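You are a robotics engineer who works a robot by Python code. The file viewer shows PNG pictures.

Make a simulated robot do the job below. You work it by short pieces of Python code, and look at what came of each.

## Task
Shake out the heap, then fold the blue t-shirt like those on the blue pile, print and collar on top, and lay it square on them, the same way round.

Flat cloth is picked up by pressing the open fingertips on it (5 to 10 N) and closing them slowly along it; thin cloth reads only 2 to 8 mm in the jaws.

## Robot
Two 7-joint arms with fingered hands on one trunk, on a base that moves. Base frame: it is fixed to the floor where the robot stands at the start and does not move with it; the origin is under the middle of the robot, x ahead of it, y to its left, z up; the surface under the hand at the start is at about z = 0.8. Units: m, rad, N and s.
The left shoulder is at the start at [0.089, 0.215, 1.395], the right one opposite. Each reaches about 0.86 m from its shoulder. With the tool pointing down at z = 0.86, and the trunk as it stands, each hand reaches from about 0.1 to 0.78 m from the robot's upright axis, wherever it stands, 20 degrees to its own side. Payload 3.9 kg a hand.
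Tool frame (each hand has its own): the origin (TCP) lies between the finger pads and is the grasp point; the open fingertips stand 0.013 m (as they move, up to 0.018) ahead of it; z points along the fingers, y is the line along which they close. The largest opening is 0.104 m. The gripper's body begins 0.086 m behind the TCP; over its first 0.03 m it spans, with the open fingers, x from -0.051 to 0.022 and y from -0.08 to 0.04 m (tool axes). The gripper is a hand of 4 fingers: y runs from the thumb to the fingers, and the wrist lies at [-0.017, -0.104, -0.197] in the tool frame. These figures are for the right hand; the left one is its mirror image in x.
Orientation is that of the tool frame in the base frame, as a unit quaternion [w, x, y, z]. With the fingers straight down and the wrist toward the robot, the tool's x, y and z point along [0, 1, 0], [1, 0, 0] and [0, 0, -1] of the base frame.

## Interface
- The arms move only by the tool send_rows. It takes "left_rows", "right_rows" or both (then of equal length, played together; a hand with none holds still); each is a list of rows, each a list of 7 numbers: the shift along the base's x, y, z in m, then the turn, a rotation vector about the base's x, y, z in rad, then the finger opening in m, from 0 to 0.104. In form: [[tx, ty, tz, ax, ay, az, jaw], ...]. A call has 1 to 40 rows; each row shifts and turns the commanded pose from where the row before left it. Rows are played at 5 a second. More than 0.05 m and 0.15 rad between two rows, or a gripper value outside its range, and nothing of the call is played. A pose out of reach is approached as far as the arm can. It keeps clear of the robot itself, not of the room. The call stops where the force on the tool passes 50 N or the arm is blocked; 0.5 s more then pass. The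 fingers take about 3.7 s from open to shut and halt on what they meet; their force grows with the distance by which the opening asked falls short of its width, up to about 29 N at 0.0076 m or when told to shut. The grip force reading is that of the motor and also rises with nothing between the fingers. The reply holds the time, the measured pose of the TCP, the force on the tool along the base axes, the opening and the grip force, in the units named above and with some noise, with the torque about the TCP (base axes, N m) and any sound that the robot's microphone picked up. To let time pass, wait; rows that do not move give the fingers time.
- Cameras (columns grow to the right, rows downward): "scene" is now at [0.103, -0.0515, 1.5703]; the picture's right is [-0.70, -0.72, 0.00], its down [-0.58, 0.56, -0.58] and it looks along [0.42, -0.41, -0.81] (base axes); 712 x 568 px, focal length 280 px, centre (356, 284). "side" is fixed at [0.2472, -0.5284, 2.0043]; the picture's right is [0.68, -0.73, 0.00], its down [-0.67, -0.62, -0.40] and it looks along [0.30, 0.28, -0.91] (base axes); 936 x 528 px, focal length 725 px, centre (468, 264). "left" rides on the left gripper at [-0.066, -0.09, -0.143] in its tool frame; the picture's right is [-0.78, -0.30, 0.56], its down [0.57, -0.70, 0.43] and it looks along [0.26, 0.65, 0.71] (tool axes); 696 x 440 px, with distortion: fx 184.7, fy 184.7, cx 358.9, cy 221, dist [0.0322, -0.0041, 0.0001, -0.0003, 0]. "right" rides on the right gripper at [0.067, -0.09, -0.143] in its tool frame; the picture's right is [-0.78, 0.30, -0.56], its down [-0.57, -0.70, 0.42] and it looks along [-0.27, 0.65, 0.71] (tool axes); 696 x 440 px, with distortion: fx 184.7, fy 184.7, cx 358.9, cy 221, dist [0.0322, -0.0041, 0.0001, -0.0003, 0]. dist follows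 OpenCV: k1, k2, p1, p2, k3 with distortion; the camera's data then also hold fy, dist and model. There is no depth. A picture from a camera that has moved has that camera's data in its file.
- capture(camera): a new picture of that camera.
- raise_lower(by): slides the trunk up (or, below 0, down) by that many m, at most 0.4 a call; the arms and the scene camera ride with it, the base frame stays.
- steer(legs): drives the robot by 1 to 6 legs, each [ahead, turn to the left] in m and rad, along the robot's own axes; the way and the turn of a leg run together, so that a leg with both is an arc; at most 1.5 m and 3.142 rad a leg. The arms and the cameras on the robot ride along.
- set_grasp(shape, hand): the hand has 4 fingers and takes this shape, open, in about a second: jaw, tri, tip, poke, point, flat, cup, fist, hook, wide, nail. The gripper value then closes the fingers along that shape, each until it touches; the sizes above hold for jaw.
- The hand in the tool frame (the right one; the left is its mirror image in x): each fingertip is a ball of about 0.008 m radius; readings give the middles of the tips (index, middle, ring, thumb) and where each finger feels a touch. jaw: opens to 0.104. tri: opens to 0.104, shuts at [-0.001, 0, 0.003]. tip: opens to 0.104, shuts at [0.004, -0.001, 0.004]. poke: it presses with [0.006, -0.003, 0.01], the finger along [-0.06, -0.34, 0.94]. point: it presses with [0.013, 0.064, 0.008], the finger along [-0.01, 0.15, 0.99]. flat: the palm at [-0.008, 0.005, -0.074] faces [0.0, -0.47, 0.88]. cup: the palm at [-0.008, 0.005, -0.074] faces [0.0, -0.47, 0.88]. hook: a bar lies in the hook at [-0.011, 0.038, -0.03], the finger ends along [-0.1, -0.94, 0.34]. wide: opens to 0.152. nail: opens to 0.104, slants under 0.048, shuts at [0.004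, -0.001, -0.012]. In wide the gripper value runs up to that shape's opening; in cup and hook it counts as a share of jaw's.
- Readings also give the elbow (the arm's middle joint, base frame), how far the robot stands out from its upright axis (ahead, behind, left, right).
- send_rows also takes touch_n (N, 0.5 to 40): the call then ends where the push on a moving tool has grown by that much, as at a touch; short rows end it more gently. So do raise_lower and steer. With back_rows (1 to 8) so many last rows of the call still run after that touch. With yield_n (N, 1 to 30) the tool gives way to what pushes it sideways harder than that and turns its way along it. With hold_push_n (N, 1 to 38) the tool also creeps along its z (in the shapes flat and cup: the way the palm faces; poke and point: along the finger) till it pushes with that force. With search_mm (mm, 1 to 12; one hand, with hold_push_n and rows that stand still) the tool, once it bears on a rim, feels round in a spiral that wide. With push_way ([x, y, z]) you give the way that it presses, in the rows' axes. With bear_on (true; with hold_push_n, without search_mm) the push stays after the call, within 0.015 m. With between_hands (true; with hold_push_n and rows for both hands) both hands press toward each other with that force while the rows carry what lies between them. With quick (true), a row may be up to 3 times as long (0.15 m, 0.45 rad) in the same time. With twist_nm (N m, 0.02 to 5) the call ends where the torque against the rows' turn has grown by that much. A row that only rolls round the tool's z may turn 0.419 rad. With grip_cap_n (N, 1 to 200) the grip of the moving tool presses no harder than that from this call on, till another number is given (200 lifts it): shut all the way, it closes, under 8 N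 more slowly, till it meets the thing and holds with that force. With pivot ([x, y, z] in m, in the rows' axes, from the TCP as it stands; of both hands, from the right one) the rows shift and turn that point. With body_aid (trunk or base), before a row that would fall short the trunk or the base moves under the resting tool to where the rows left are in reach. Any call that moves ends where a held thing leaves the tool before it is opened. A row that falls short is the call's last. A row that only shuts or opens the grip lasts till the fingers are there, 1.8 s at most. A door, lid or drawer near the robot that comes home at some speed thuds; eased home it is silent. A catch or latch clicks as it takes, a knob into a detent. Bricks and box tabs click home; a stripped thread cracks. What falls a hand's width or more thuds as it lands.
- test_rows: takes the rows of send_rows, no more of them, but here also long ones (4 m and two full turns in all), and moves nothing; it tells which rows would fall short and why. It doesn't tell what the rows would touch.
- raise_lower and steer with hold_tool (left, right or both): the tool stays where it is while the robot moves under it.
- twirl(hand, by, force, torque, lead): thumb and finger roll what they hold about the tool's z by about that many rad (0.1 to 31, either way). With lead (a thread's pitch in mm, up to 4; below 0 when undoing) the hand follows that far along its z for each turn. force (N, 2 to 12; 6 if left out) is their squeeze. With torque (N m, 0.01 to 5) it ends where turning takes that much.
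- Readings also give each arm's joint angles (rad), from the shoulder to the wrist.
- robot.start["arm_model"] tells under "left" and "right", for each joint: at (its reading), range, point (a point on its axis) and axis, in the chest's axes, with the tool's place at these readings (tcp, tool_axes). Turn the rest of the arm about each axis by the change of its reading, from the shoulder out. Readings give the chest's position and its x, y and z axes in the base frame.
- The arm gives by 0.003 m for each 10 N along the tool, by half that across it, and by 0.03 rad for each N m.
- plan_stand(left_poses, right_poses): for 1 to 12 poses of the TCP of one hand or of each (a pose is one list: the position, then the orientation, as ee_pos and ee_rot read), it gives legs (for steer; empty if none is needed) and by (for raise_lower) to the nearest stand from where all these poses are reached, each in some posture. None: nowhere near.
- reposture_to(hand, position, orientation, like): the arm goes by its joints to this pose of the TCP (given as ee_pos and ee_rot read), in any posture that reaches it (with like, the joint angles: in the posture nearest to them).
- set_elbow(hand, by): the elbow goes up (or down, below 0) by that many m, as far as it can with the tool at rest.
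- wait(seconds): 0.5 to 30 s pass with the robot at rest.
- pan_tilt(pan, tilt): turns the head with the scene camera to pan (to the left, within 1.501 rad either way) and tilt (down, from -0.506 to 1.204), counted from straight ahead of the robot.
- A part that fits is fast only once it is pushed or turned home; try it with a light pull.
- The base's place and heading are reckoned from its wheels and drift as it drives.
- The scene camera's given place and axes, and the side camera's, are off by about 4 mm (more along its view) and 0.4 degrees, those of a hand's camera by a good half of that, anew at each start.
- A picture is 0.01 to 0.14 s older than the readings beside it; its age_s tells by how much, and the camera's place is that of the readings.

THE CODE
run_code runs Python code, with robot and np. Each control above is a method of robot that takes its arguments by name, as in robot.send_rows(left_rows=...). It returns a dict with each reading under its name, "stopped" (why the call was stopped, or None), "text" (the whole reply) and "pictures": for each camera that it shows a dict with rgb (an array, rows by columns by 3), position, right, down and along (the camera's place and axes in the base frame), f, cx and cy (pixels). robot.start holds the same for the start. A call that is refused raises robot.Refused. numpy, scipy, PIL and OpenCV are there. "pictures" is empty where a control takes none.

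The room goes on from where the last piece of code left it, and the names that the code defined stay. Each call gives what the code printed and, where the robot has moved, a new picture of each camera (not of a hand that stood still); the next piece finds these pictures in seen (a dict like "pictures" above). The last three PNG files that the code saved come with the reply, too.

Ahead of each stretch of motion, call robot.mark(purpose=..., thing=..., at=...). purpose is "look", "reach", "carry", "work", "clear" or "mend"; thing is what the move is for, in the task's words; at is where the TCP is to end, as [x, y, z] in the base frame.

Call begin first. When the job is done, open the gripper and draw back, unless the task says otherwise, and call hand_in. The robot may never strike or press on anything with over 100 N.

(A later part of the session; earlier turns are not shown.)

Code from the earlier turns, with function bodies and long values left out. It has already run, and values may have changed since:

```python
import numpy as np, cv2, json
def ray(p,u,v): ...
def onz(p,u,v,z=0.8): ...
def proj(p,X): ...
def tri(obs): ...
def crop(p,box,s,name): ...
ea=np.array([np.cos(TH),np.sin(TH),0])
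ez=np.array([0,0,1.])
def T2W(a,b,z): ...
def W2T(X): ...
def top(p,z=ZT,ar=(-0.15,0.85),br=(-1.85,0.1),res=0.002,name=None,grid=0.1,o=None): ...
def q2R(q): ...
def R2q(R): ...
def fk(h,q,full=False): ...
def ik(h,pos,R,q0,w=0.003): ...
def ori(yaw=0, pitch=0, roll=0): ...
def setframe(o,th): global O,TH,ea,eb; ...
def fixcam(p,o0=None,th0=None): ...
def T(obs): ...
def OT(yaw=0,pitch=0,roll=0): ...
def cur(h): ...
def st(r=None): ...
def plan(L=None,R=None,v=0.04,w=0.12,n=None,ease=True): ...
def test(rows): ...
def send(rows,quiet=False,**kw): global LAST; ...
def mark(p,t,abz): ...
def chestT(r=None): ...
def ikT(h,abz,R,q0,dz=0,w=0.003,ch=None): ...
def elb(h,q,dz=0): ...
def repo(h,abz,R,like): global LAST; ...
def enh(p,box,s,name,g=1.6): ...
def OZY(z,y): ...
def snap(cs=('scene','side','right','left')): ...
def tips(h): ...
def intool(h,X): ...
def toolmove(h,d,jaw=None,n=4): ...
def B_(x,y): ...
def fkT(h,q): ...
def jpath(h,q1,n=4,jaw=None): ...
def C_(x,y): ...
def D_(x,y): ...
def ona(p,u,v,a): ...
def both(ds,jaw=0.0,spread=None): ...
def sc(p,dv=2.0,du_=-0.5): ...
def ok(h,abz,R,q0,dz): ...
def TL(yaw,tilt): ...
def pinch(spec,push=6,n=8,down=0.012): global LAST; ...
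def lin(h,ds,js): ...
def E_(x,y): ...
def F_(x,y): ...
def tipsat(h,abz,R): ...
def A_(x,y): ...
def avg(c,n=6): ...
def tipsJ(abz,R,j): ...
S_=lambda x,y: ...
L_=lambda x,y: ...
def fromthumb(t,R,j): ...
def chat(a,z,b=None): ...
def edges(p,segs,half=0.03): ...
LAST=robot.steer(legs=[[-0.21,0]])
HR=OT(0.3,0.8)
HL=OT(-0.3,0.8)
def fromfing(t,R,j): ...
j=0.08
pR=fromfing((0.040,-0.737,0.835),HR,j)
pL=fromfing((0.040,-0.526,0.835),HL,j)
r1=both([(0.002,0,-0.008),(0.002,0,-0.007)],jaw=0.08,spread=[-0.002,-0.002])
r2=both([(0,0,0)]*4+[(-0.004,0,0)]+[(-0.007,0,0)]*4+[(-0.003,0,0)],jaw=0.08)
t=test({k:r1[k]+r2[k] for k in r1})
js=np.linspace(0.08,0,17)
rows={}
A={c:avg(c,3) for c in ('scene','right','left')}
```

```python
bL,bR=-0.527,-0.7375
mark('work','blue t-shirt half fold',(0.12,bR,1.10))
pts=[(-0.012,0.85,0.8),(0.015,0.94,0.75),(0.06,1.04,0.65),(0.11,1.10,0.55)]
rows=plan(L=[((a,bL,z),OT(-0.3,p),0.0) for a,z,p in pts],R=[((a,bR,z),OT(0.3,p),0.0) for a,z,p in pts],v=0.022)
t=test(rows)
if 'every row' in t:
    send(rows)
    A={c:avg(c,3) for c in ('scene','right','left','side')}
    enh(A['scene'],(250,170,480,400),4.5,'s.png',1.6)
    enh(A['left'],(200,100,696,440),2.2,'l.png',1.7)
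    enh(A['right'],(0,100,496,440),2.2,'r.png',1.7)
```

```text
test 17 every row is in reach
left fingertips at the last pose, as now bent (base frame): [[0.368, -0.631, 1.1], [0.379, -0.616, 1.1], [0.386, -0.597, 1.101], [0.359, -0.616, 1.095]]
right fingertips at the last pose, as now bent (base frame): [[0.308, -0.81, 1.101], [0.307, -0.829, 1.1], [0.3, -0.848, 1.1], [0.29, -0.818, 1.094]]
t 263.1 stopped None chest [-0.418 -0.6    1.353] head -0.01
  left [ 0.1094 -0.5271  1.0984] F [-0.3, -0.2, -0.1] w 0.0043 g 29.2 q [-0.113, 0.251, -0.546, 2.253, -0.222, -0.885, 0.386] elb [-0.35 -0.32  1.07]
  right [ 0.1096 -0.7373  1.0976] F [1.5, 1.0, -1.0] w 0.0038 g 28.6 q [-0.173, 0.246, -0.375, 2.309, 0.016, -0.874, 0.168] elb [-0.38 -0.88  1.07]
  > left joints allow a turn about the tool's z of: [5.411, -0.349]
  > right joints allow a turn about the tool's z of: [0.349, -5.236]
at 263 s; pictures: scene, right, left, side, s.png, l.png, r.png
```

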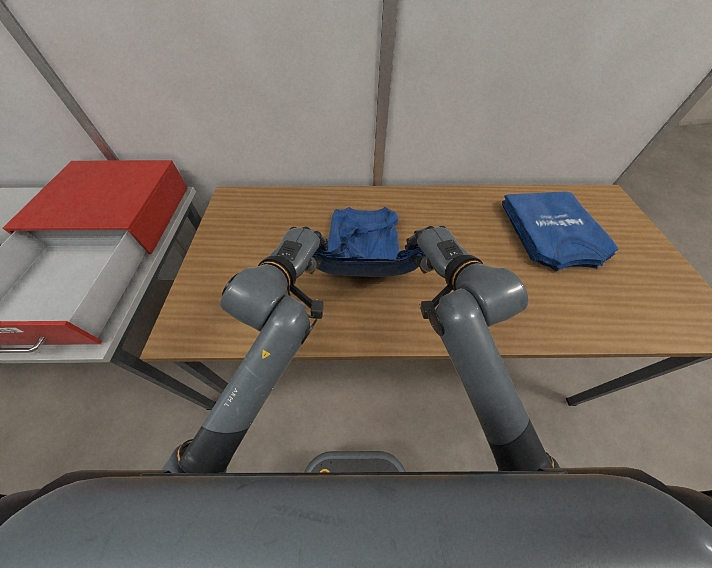

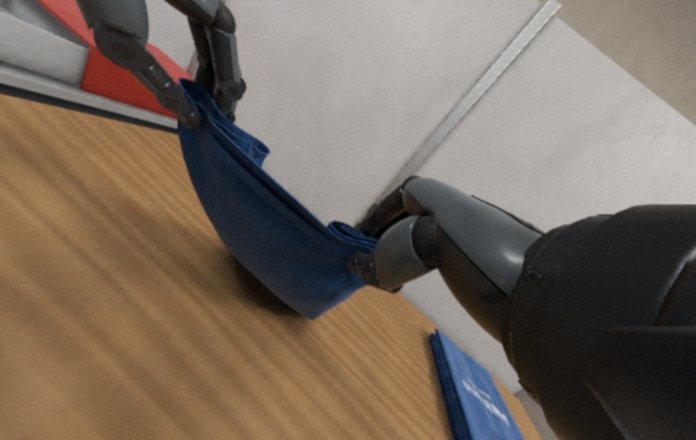

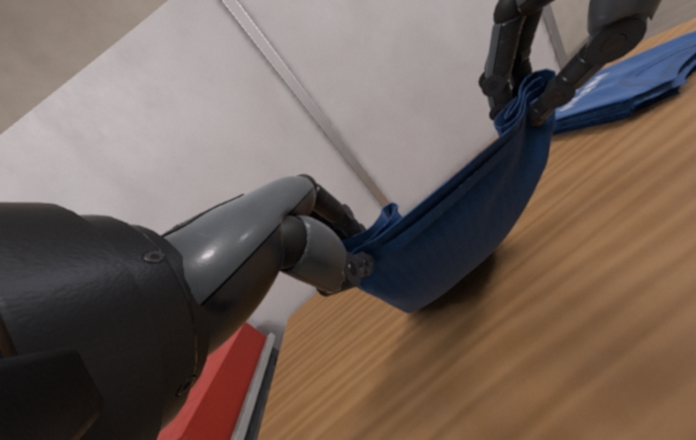

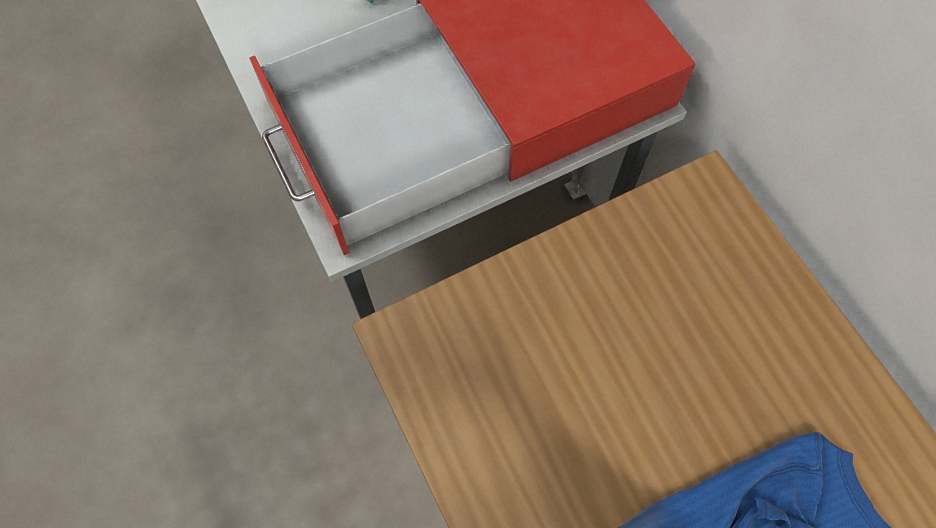

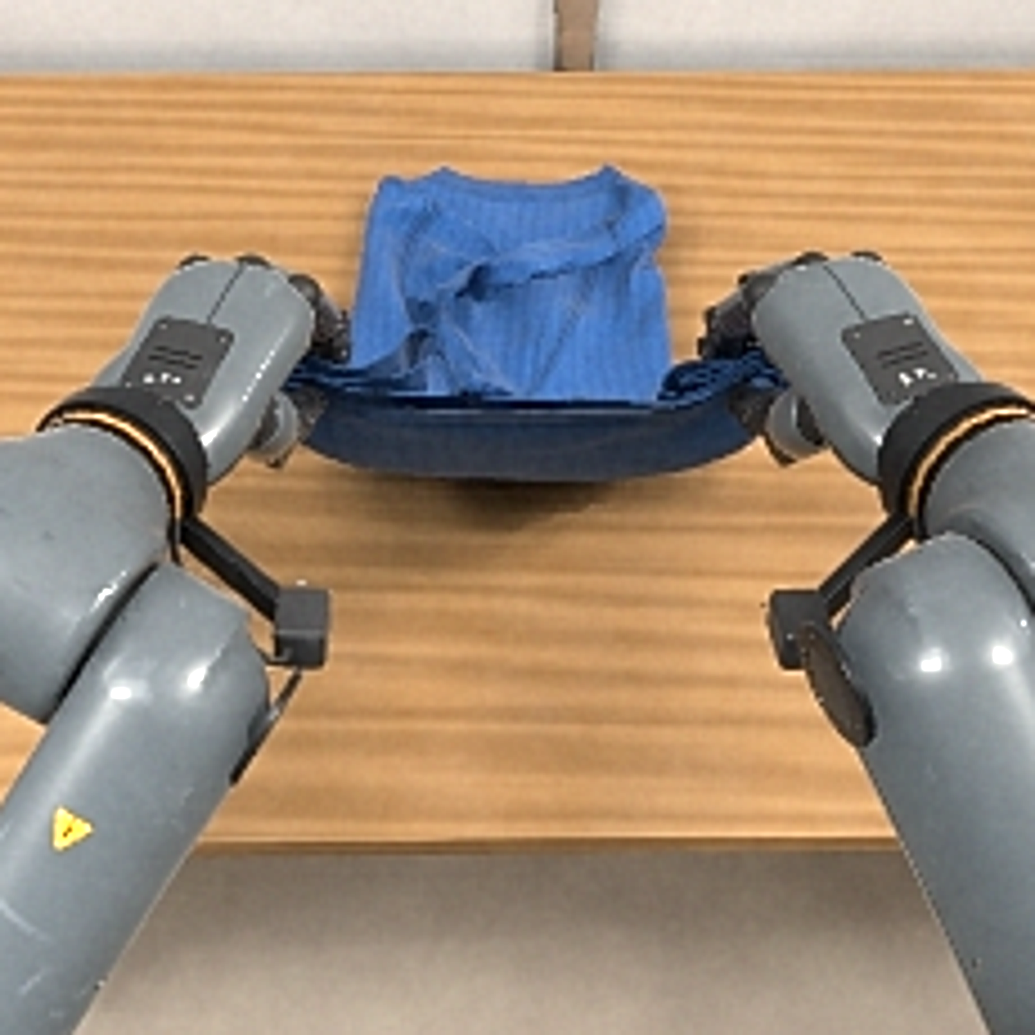

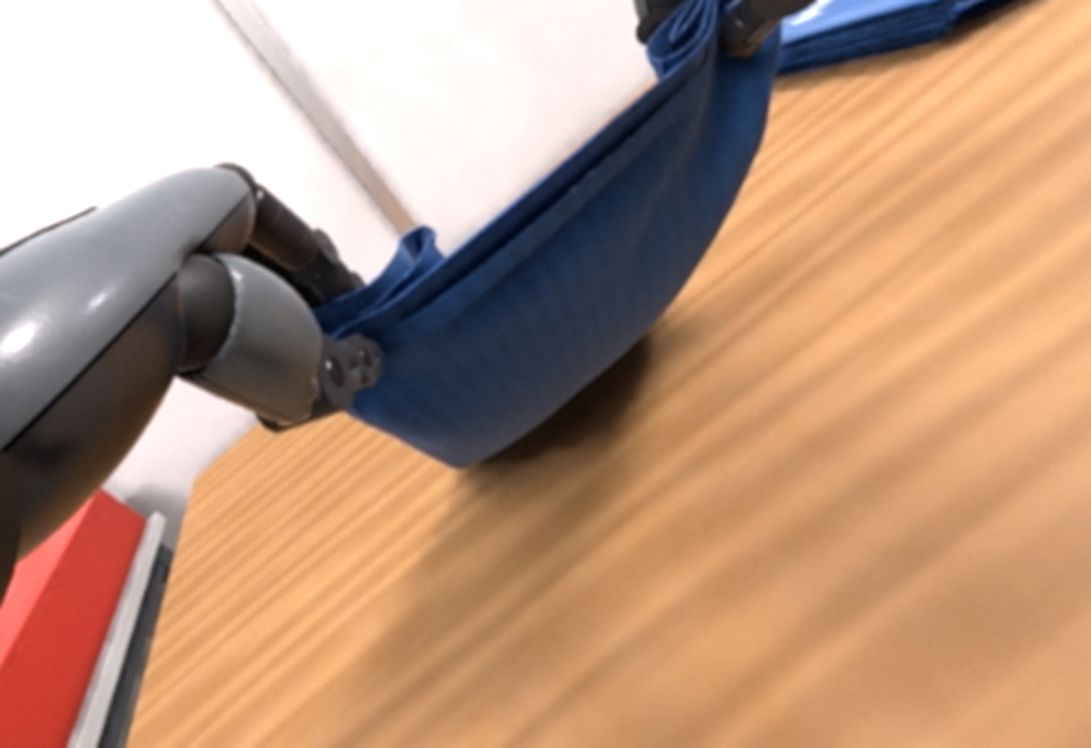

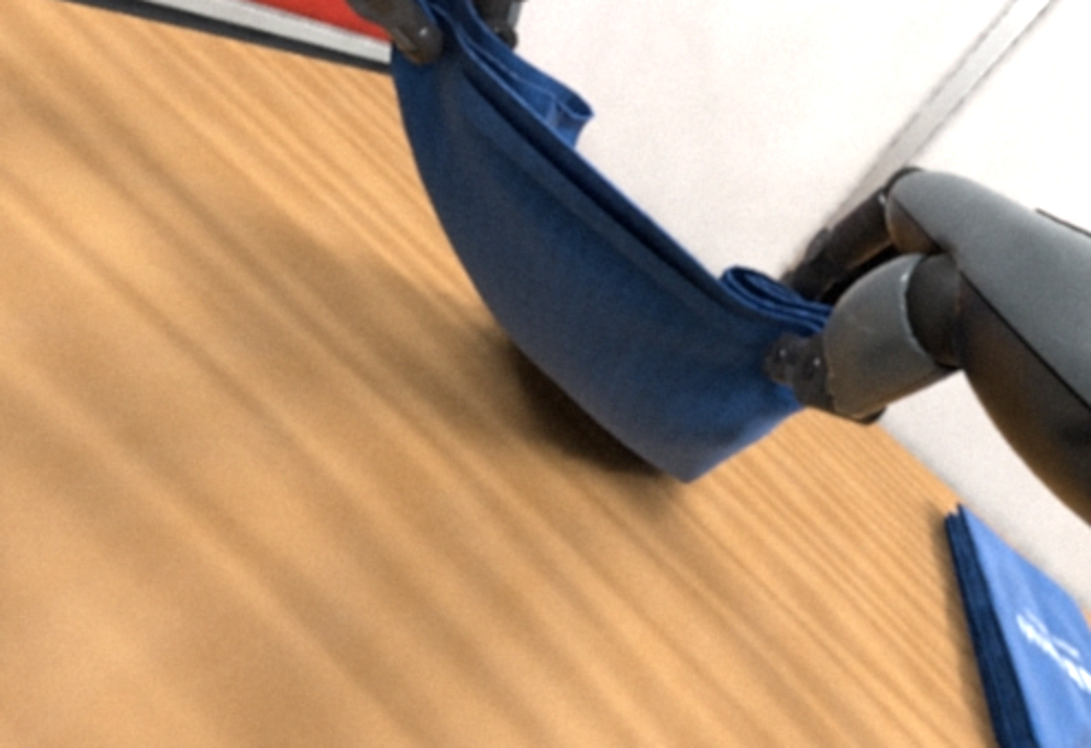

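```python
s=sc(A['scene']);sd=fixcam(A['side'])
top(s,z=0.82,ar=(0.25,0.7),br=(-0.9,-0.42),res=0.0005,name='t.png',grid=0.05)
S_=lambda x,y:(s,250+x/4.5,170+y/4.5)
for nm,(x,y),z in [('Lsh',(385,177),0.838),('Lneck',(445,166),0.812),('Rneck',(608,165),0.812),('Rsh',(660,195),0.83)]:
    print(nm,np.round(W2T(onz(*S_(x,y),z)),3))
print('side Lsh',np.round(W2T(onz(sd,817,433,0.838)),3),'Lneck',np.round(W2T(onz(sd,852,453,0.812)),3))
enh(A['side'],(600,400,936,528),3.2,'sd.png',1.5)
```

```text
Lsh [ 0.585 -0.534  0.838]
Lneck [ 0.631 -0.586  0.812]
Rneck [ 0.631 -0.733  0.812]
Rsh [ 0.568 -0.772  0.83 ]
side Lsh [ 0.581 -0.526  0.838] Lneck [ 0.624 -0.579  0.812]
at 263 s; pictures: t.png, sd.png
```

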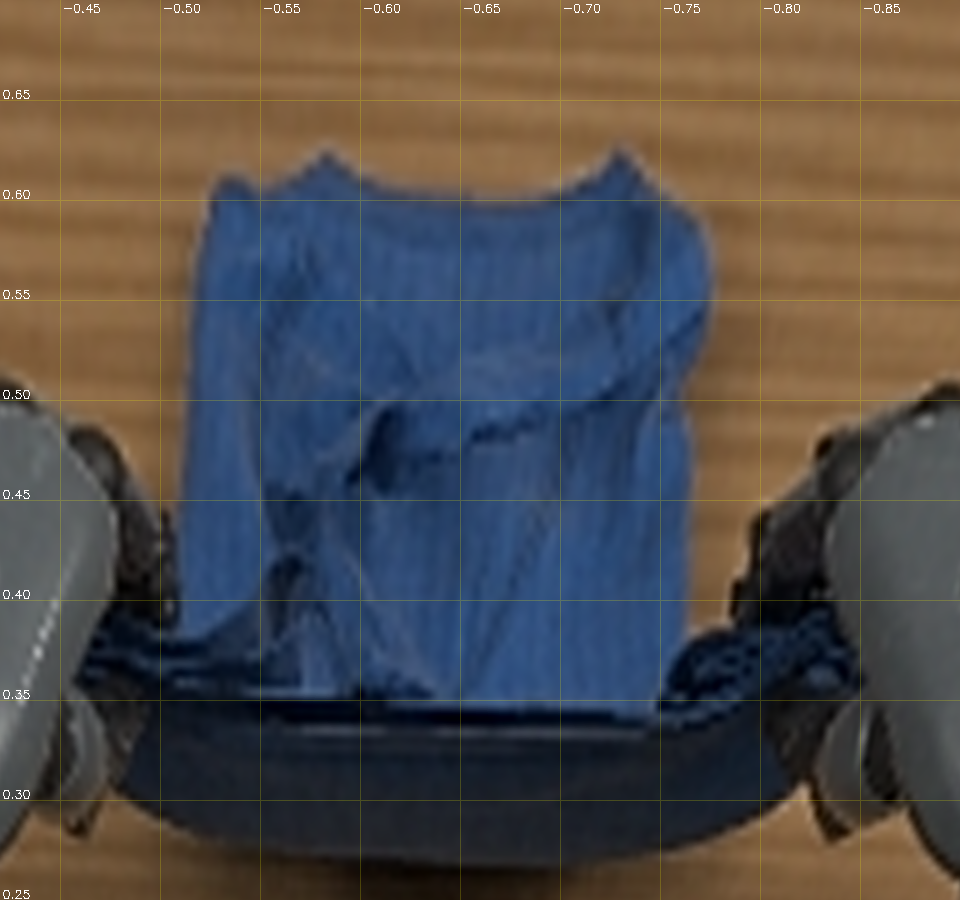

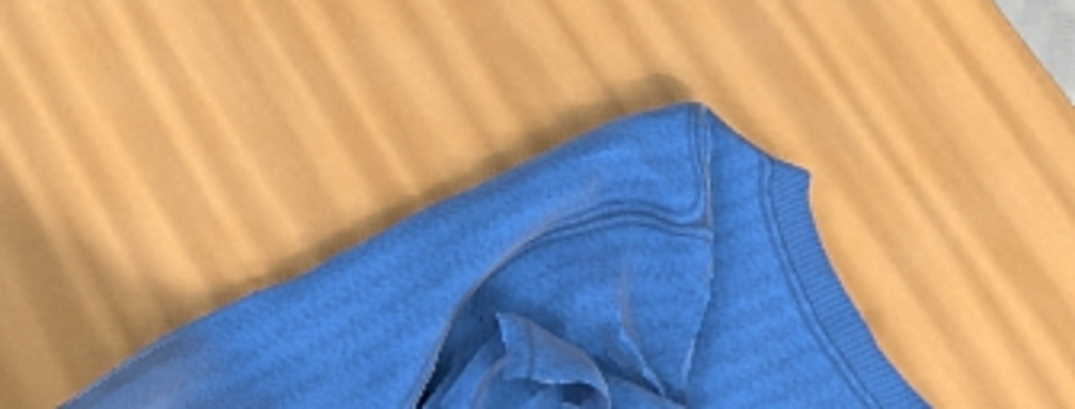

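```python
mark('work','blue t-shirt half fold',(0.545,-0.753,0.85))
LAST=robot.steer(legs=[[0.20,0]]);st()
A={c:avg(c,3) for c in ('scene','right','left','side')}
edges(sc(A['scene']),[('a',0,(-0.05,-0.35),1),('a',0,(-0.9,-1.1),1),('b',0,(0.03,0.5),-1),('a',0.777,(-0.9,-1.15),-1)])
enh(A['scene'],(220,150,500,400),3.8,'s.png',1.6)
enh(A['left'],(200,100,696,440),2.2,'l.png',1.7)
enh(A['right'],(0,100,496,440),2.2,'r.png',1.7)
```

```text
t 265.4 stopped None chest [-0.213 -0.601  1.353] head -0.008
  left [ 0.3136 -0.5266  1.0969] F [-0.5, -0.3, -0.1] w 0.0043 g 29.2 q [-0.113, 0.25, -0.546, 2.253, -0.223, -0.885, 0.386] elb [-0.15 -0.32  1.07]
  right [ 0.3144 -0.7368  1.0965] F [1.5, 1.1, -0.6] w 0.0038 g 28.6 q [-0.173, 0.246, -0.375, 2.309, 0.014, -0.874, 0.166] elb [-0.17 -0.88  1.07]
a 0 at -0.151 -> -0.0027 slope 0.0079 n 8 sd 0.0017
a 0 at -1.041 -> -0.0031 slope 0.0026 n 6 sd 0.0005
b 0 at 0.265 -> 0.0023 slope 0.0039 n 14 sd 0.001
a 0.777 at -1.025 -> 0.7832 slope 0.0119 n 14 sd 0.0003
at 267 s; pictures: scene, right, left, side, s.png, l.png, r.png
```

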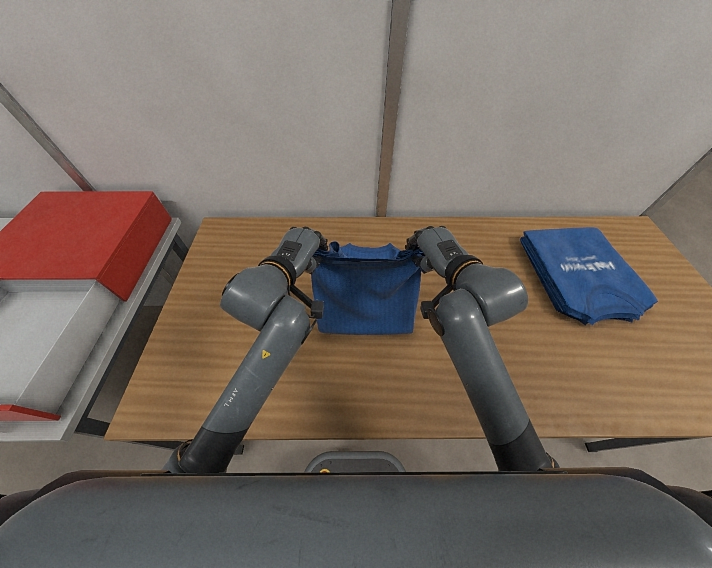

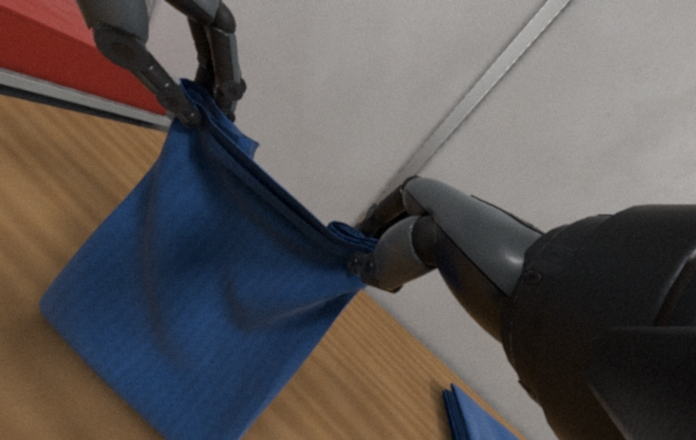

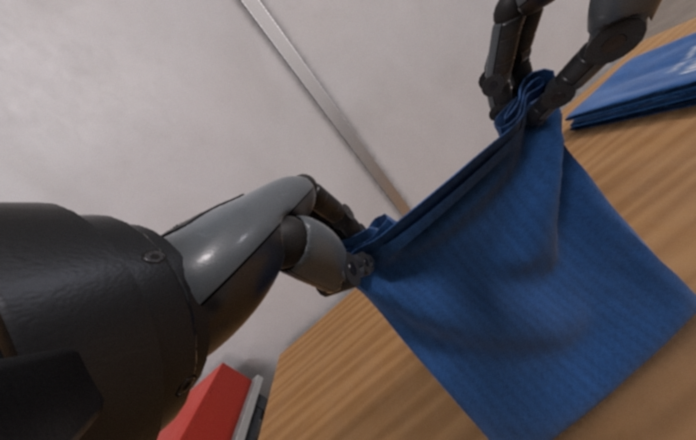

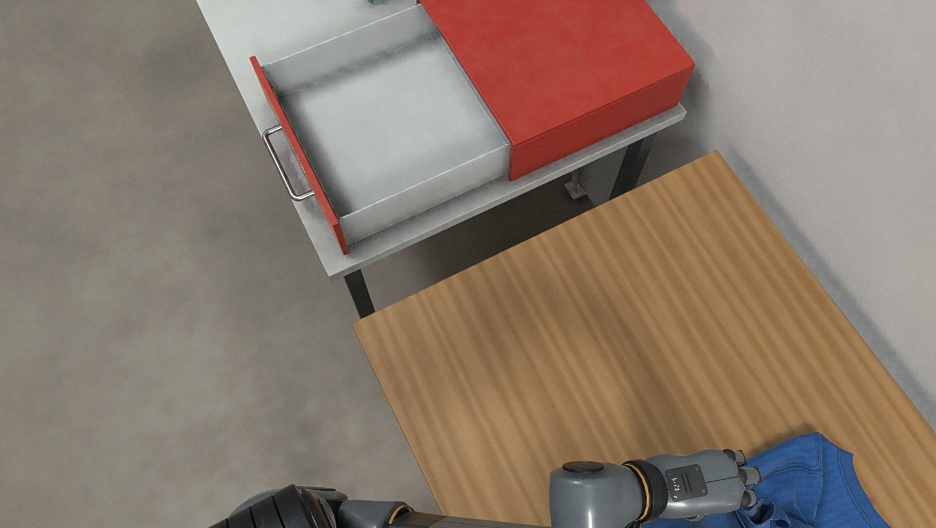

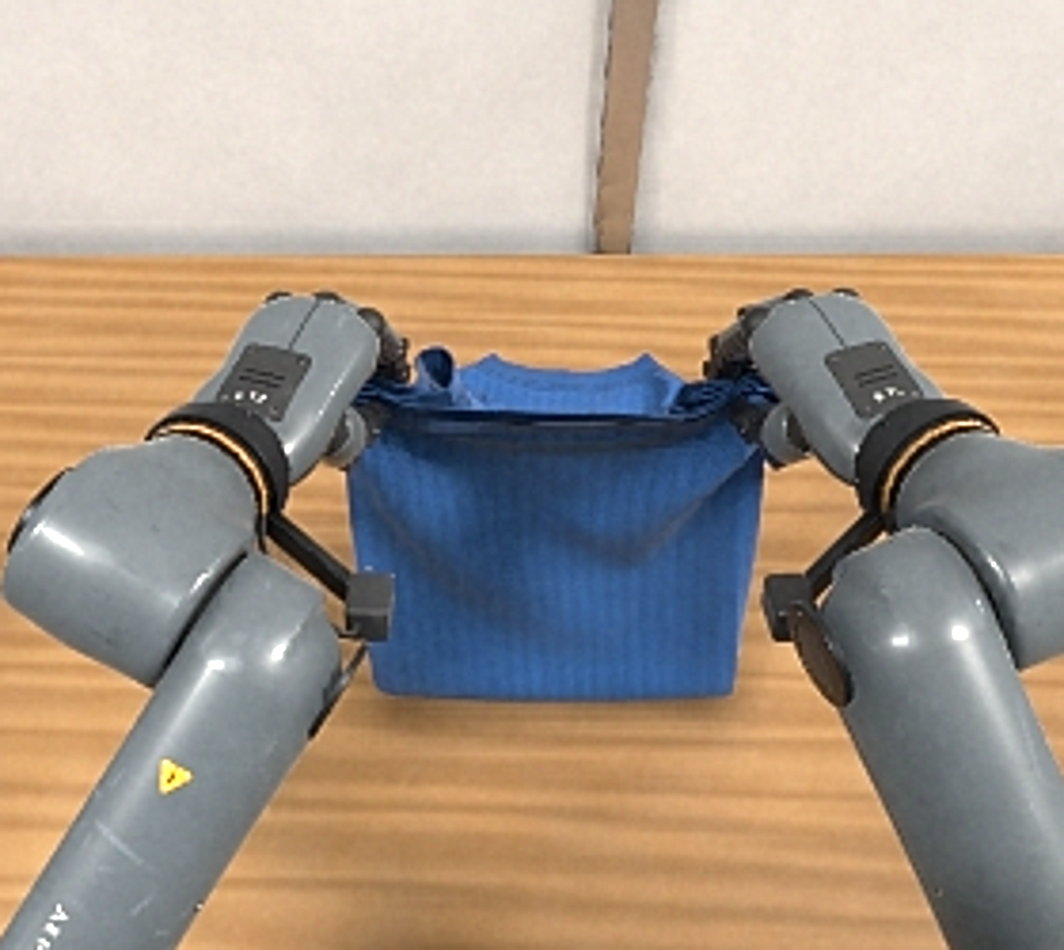

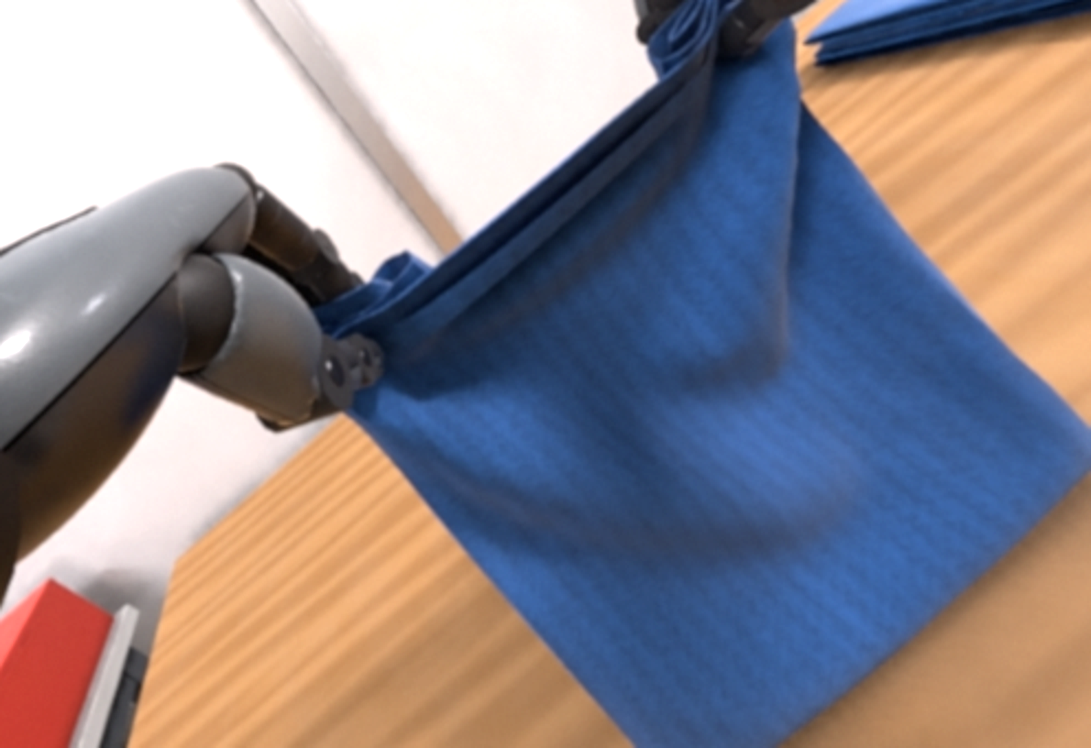

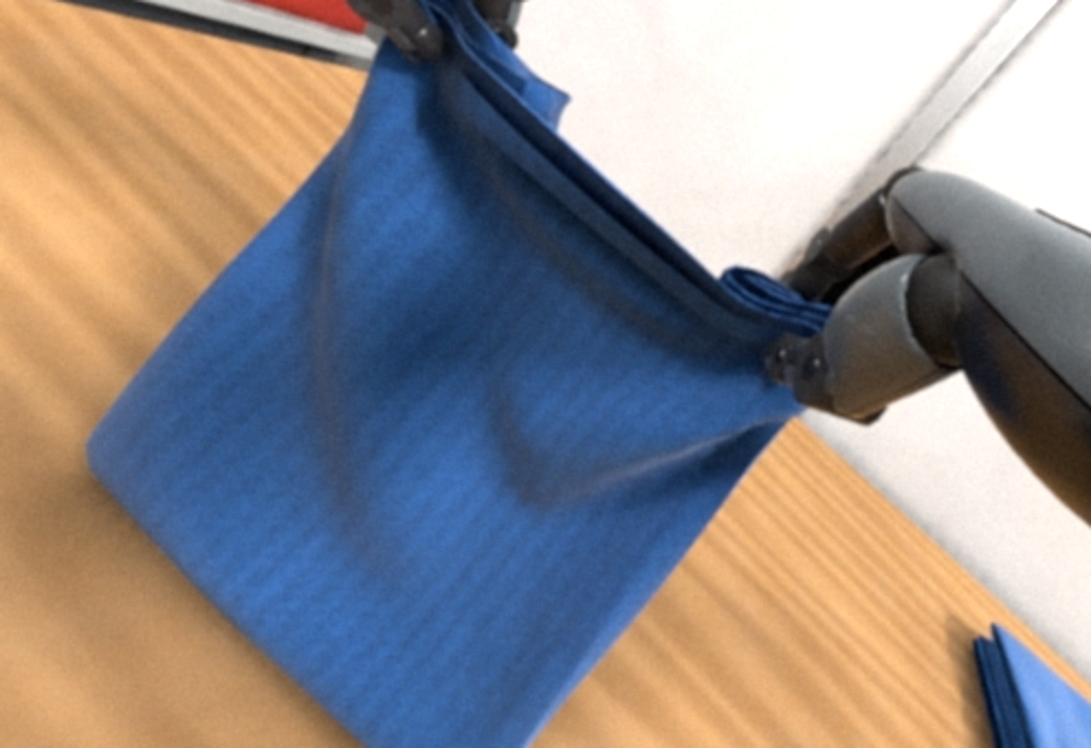

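```python
s=sc(A['scene'])
for nm,(u,v),z in [('foldL',(220+385/3.8,150+693/3.8),0.822),('foldR',(220+730/3.8,150+693/3.8),0.822),('Lneck',(220+492/3.8,150+354/3.8),0.812),('Rneck',(220+648/3.8,150+354/3.8),0.812)]:
    print(nm,np.round(W2T(onz(s,u,v,z)),3))
pts=[(0.385,1.055,0.4,-0.006),(0.455,0.99,0.22,-0.011)]
rows=plan(L=[((a,bL+db,z),OT(-0.25,p),0.0) for a,z,p,db in pts],R=[((a,bR+db,z),OT(0.25,p),0.0) for a,z,p,db in pts],v=0.022,w=0.06)
t=test(rows)
for cz in(1.20,1.17):
  for (a,z,p) in((0.455,0.99,0.22),(0.545,0.85,0.0),(0.555,0.82,-0.1),(0.555,0.82,-0.2)):
    for h,b,yw in(('right',-0.753,0.2),('left',-0.543,-0.2)):
        o=ikT(h,(a,b,z),OT(yw,p),LAST[h+'_joint angles'],dz=cz-1.353);print(cz,a,z,p,h,np.round(o[0],2),round(o[1],3),elb(h,o[0],cz-1.353))
```

```text
foldL [ 0.267 -0.507  0.822]
foldR [ 0.265 -0.768  0.822]
Lneck [ 0.63  -0.587  0.812]
Rneck [ 0.629 -0.737  0.812]
test 10 every row is in reach
left fingertips at the last pose, as now bent (base frame): [[0.69, -0.753, 0.989], [0.7, -0.737, 0.989], [0.705, -0.717, 0.991], [0.679, -0.737, 0.989]]
right fingertips at the last pose, as now bent (base frame): [[0.629, -0.932, 0.99], [0.628, -0.951, 0.989], [0.618, -0.969, 0.991], [0.611, -0.938, 0.989]]
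1.2 0.455 0.99 0.22 right [ 0.52  0.26 -0.24  1.8   0.22 -1.36  0.26] 0.0 [ 0.03 -0.88  0.97]
1.2 0.455 0.99 0.22 left [ 0.59  0.14 -0.38  1.72  0.06 -1.37  0.41] 0.0 [ 0.05 -0.37  0.97]
1.2 0.545 0.85 0.0 right [ 0.83  0.21 -0.33  0.97  0.36 -1.04  0.19] 0.0 [ 0.1  -0.84  1.03]
1.2 0.545 0.85 0.0 left [ 0.9   0.1  -0.43  0.88  0.27 -1.02  0.37] 0.0 [ 0.11 -0.4   1.04]
1.2 0.555 0.82 -0.1 right [ 1.02  0.18 -0.42  0.6   0.5  -0.95  0.14] 0.0 [ 0.13 -0.82  1.07]
1.2 0.555 0.82 -0.1 left [ 1.14  0.07 -0.64  0.43  0.58 -0.87  0.33] 0.001 [ 0.14 -0.44  1.1 ]
1.2 0.555 0.82 -0.2 right [ 1.23  0.23 -1.04  0.37  1.15 -0.88  0.16] 0.004 [ 0.15 -0.8   1.12]
1.2 0.555 0.82 -0.2 left [ 1.31  0.13 -1.37  0.37  1.34 -0.83  0.37] 0.01 [ 0.15 -0.44  1.13]
1.17 0.455 0.99 0.22 right [ 0.58  0.27 -0.22  1.82  0.24 -1.42  0.27] 0.0 [ 0.05 -0.88  0.95]
1.17 0.455 0.99 0.22 left [ 0.64  0.14 -0.36  1.74  0.08 -1.43  0.41] 0.0 [ 0.06 -0.37  0.96]
1.17 0.545 0.85 0.0 right [ 0.84  0.22 -0.31  1.03  0.36 -1.12  0.19] 0.0 [ 0.1  -0.85  1.  ]
1.17 0.545 0.85 0.0 left [ 0.91  0.12 -0.41  0.95  0.28 -1.09  0.36] 0.0 [ 0.11 -0.4   1.01]
1.17 0.555 0.82 -0.1 right [ 1.    0.2  -0.37  0.72  0.46 -1.05  0.15] 0.0 [ 0.13 -0.82  1.04]
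1.17 0.555 0.82 -0.1 left [ 1.09  0.08 -0.48  0.58  0.44 -1.    0.32] 0.0 [ 0.14 -0.43  1.06]
1.17 0.555 0.82 -0.2 right [ 1.19  0.2  -0.59  0.43  0.73 -1.02  0.12] 0.001 [ 0.15 -0.8   1.09]
1.17 0.555 0.82 -0.2 left [ 1.31  0.13 -1.14  0.37  1.16 -0.92  0.34] 0.004 [ 0.15 -0.44  1.1 ]
at 267 s; pictures: scene, side
```

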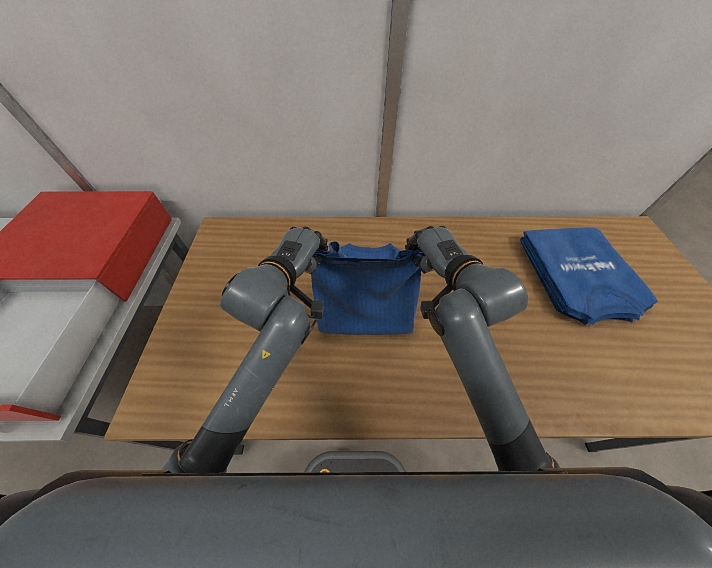

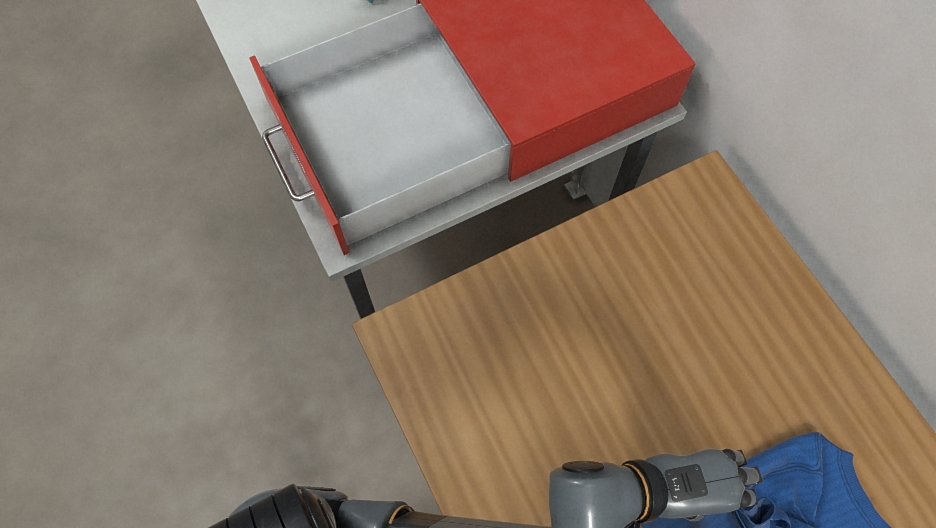

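```python
pts=[(0.388,1.058,0.4,-0.006),(0.462,0.992,0.22,-0.011)]
rows=plan(L=[((a,bL+db,z),OT(-0.25,p),0.0) for a,z,p,db in pts],R=[((a,bR+db,z),OT(0.25,p),0.0) for a,z,p,db in pts],v=0.022,w=0.06)
send(rows,quiet=True)
if not LAST['stopped']:
    LAST=robot.raise_lower(by=-0.19,hold_tool='both')
st()
A={c:avg(c,3) for c in ('scene','right','left','side')}
enh(A['scene'],(220,120,500,370),3.8,'s.png',1.6)
enh(A['left'],(200,100,696,440),2.2,'l.png',1.7)
enh(A['right'],(0,100,496,440),2.2,'r.png',1.7)
```

```text
t 273.3 stopped None chest [-0.215 -0.601  1.164] head -0.008
  left [ 0.4605 -0.538   0.9935] F [-0.2, -0.3, -0.3] w 0.0024 g 28.9 q [0.691, 0.281, -0.412, 1.749, 0.239, -1.401, 0.45] elb [ 0.08 -0.34  0.97]
  right [ 0.4605 -0.748   0.994 ] F [1.2, 1.0, -0.4] w 0.0024 g 29.3 q [0.614, 0.29, -0.222, 1.791, 0.307, -1.415, 0.239] elb [ 0.05 -0.88  0.95]
at 274 s; pictures: scene, right, left, side, s.png, l.png, r.png
```

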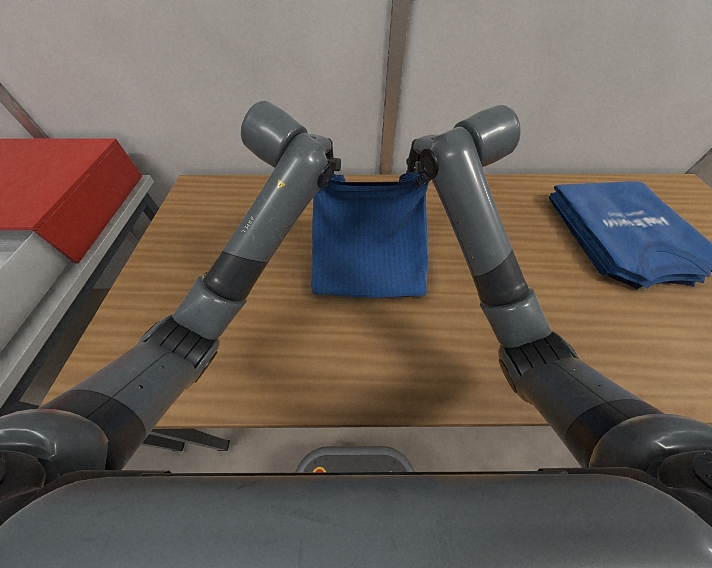

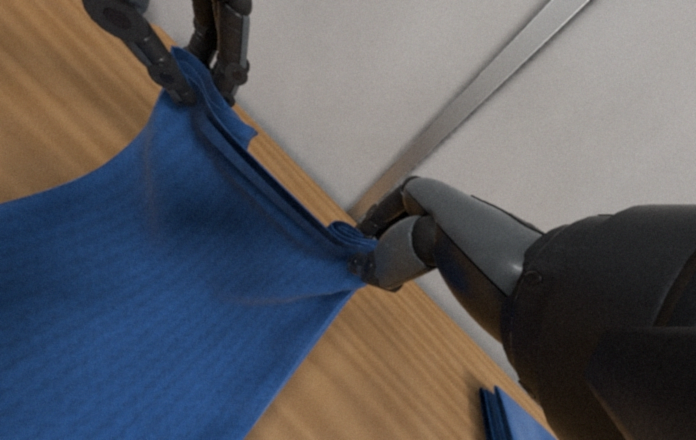

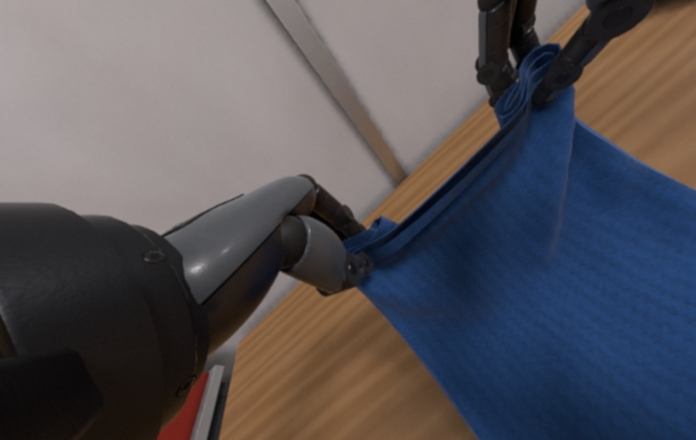

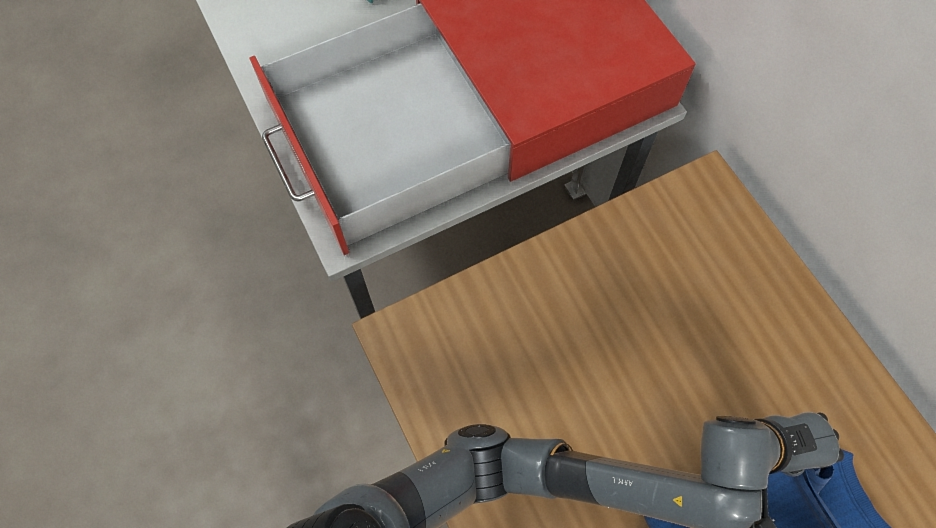

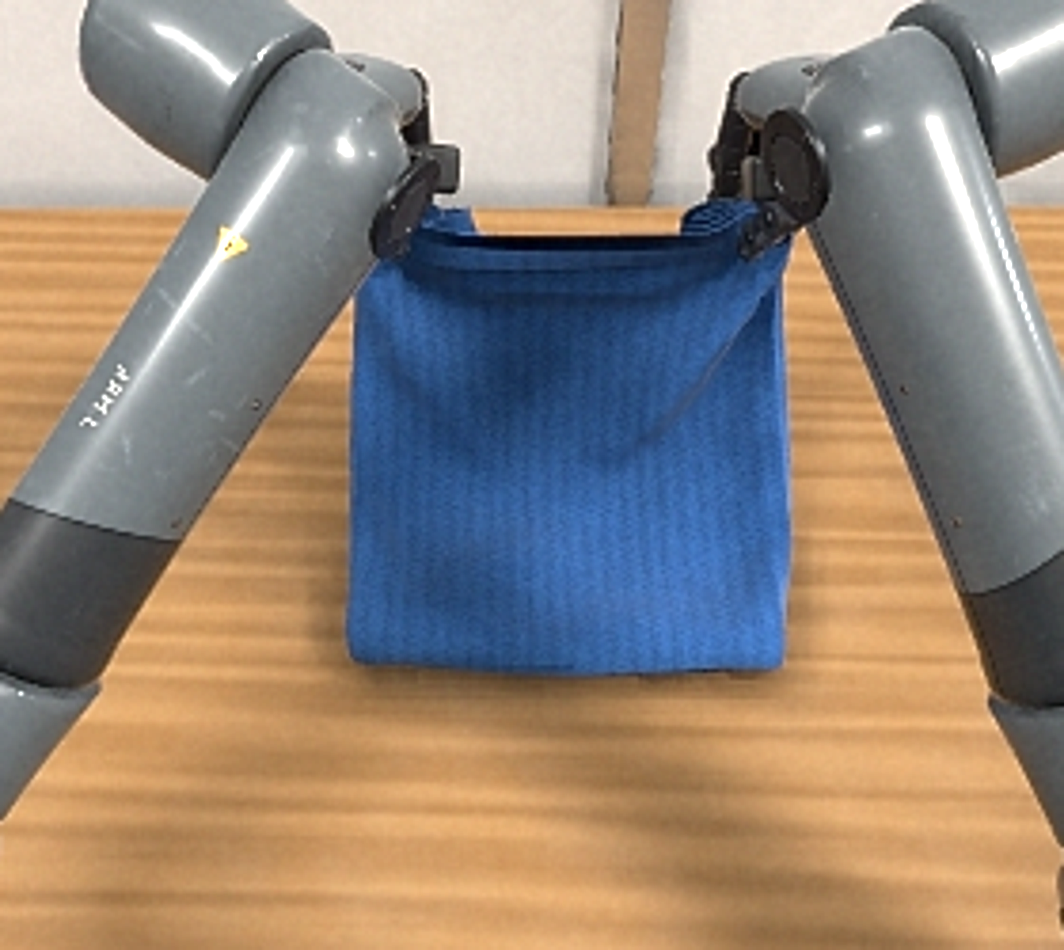

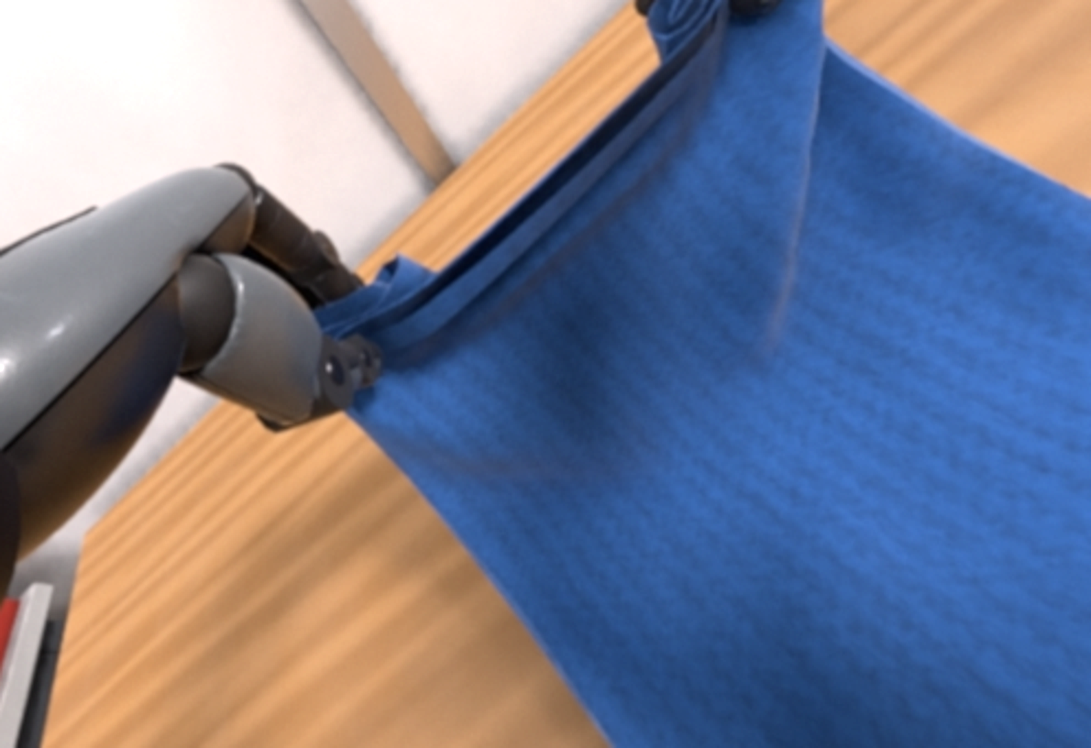

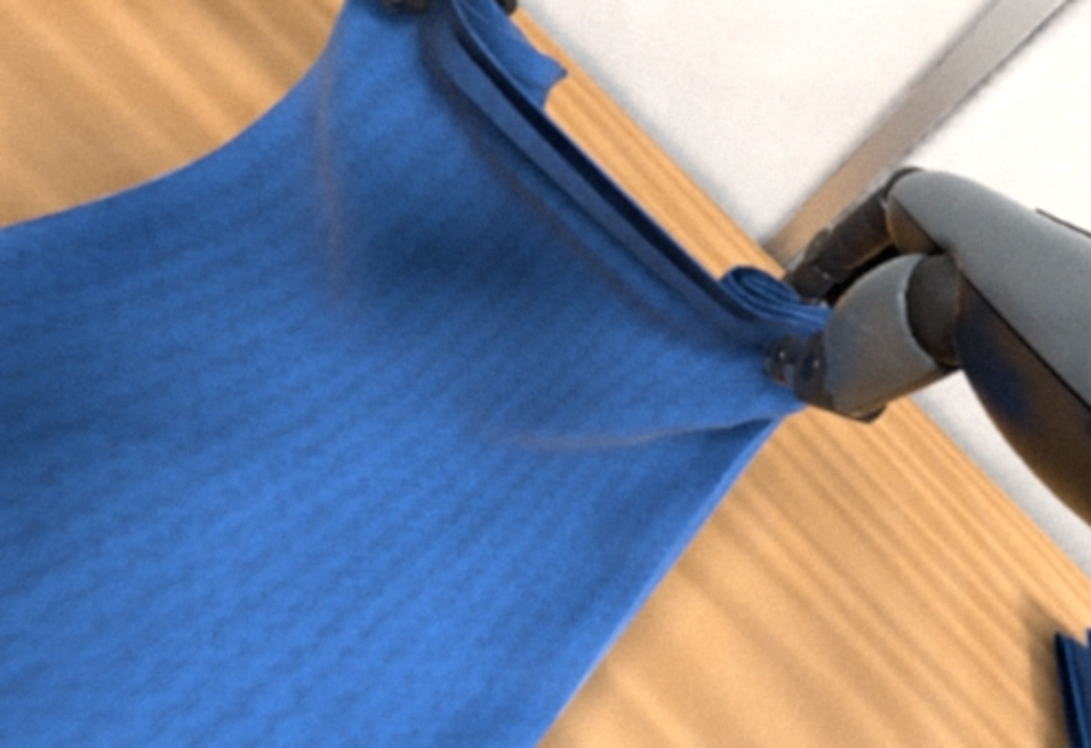

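```python
rows=plan(L=[((0.512,bL-0.015,0.925),OT(-0.22,0.08),0.0),((0.540,bL-0.017,0.862),OT(-0.2,-0.05),0.0)],
          R=[((0.508,bR-0.015,0.925),OT(0.22,0.08),0.0),((0.533,bR-0.017,0.862),OT(0.2,-0.05),0.0)],v=0.018,w=0.06)
t=test(rows)
if 'every row' in t:
    send(rows)
    A={c:avg(c,3) for c in ('scene','right','left','side')}
    enh(A['scene'],(270,150,470,320),5.3,'s.png',1.6)
    enh(A['left'],(260,0,660,360),2.7,'l.png',1.7)
    enh(A['right'],(60,0,460,360),2.7,'r.png',1.7)
```

```text
test 11 every row is in reach
left fingertips at the last pose, as now bent (base frame): [[0.769, -0.785, 0.857], [0.778, -0.769, 0.857], [0.783, -0.749, 0.86], [0.759, -0.771, 0.861]]
right fingertips at the last pose, as now bent (base frame): [[0.701, -0.964, 0.857], [0.699, -0.983, 0.856], [0.689, -1.001, 0.86], [0.683, -0.97, 0.86]]
t 276.2 stopped None chest [-0.215 -0.601  1.163] head -0.008
  left [ 0.5388 -0.544   0.862 ] F [-0.6, -0.6, -0.1] w 0.0024 g 28.6 q [0.993, 0.232, -0.602, 0.97, 0.492, -1.15, 0.454] elb [ 0.13 -0.38  1.03]
  right [ 0.5324 -0.7547  0.8604] F [1.2, 1.0, -0.4] w 0.0022 g 29.1 q [0.853, 0.236, -0.3, 1.077, 0.374, -1.218, 0.201] elb [ 0.1  -0.85  1.  ]
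  > left joints allow a turn about the tool's z of: [0.698, -0.873]
  > right joints allow a turn about the tool's z of: [0.873, -0.698]
at 276 s; pictures: scene, right, left, side, s.png, l.png, r.png
```

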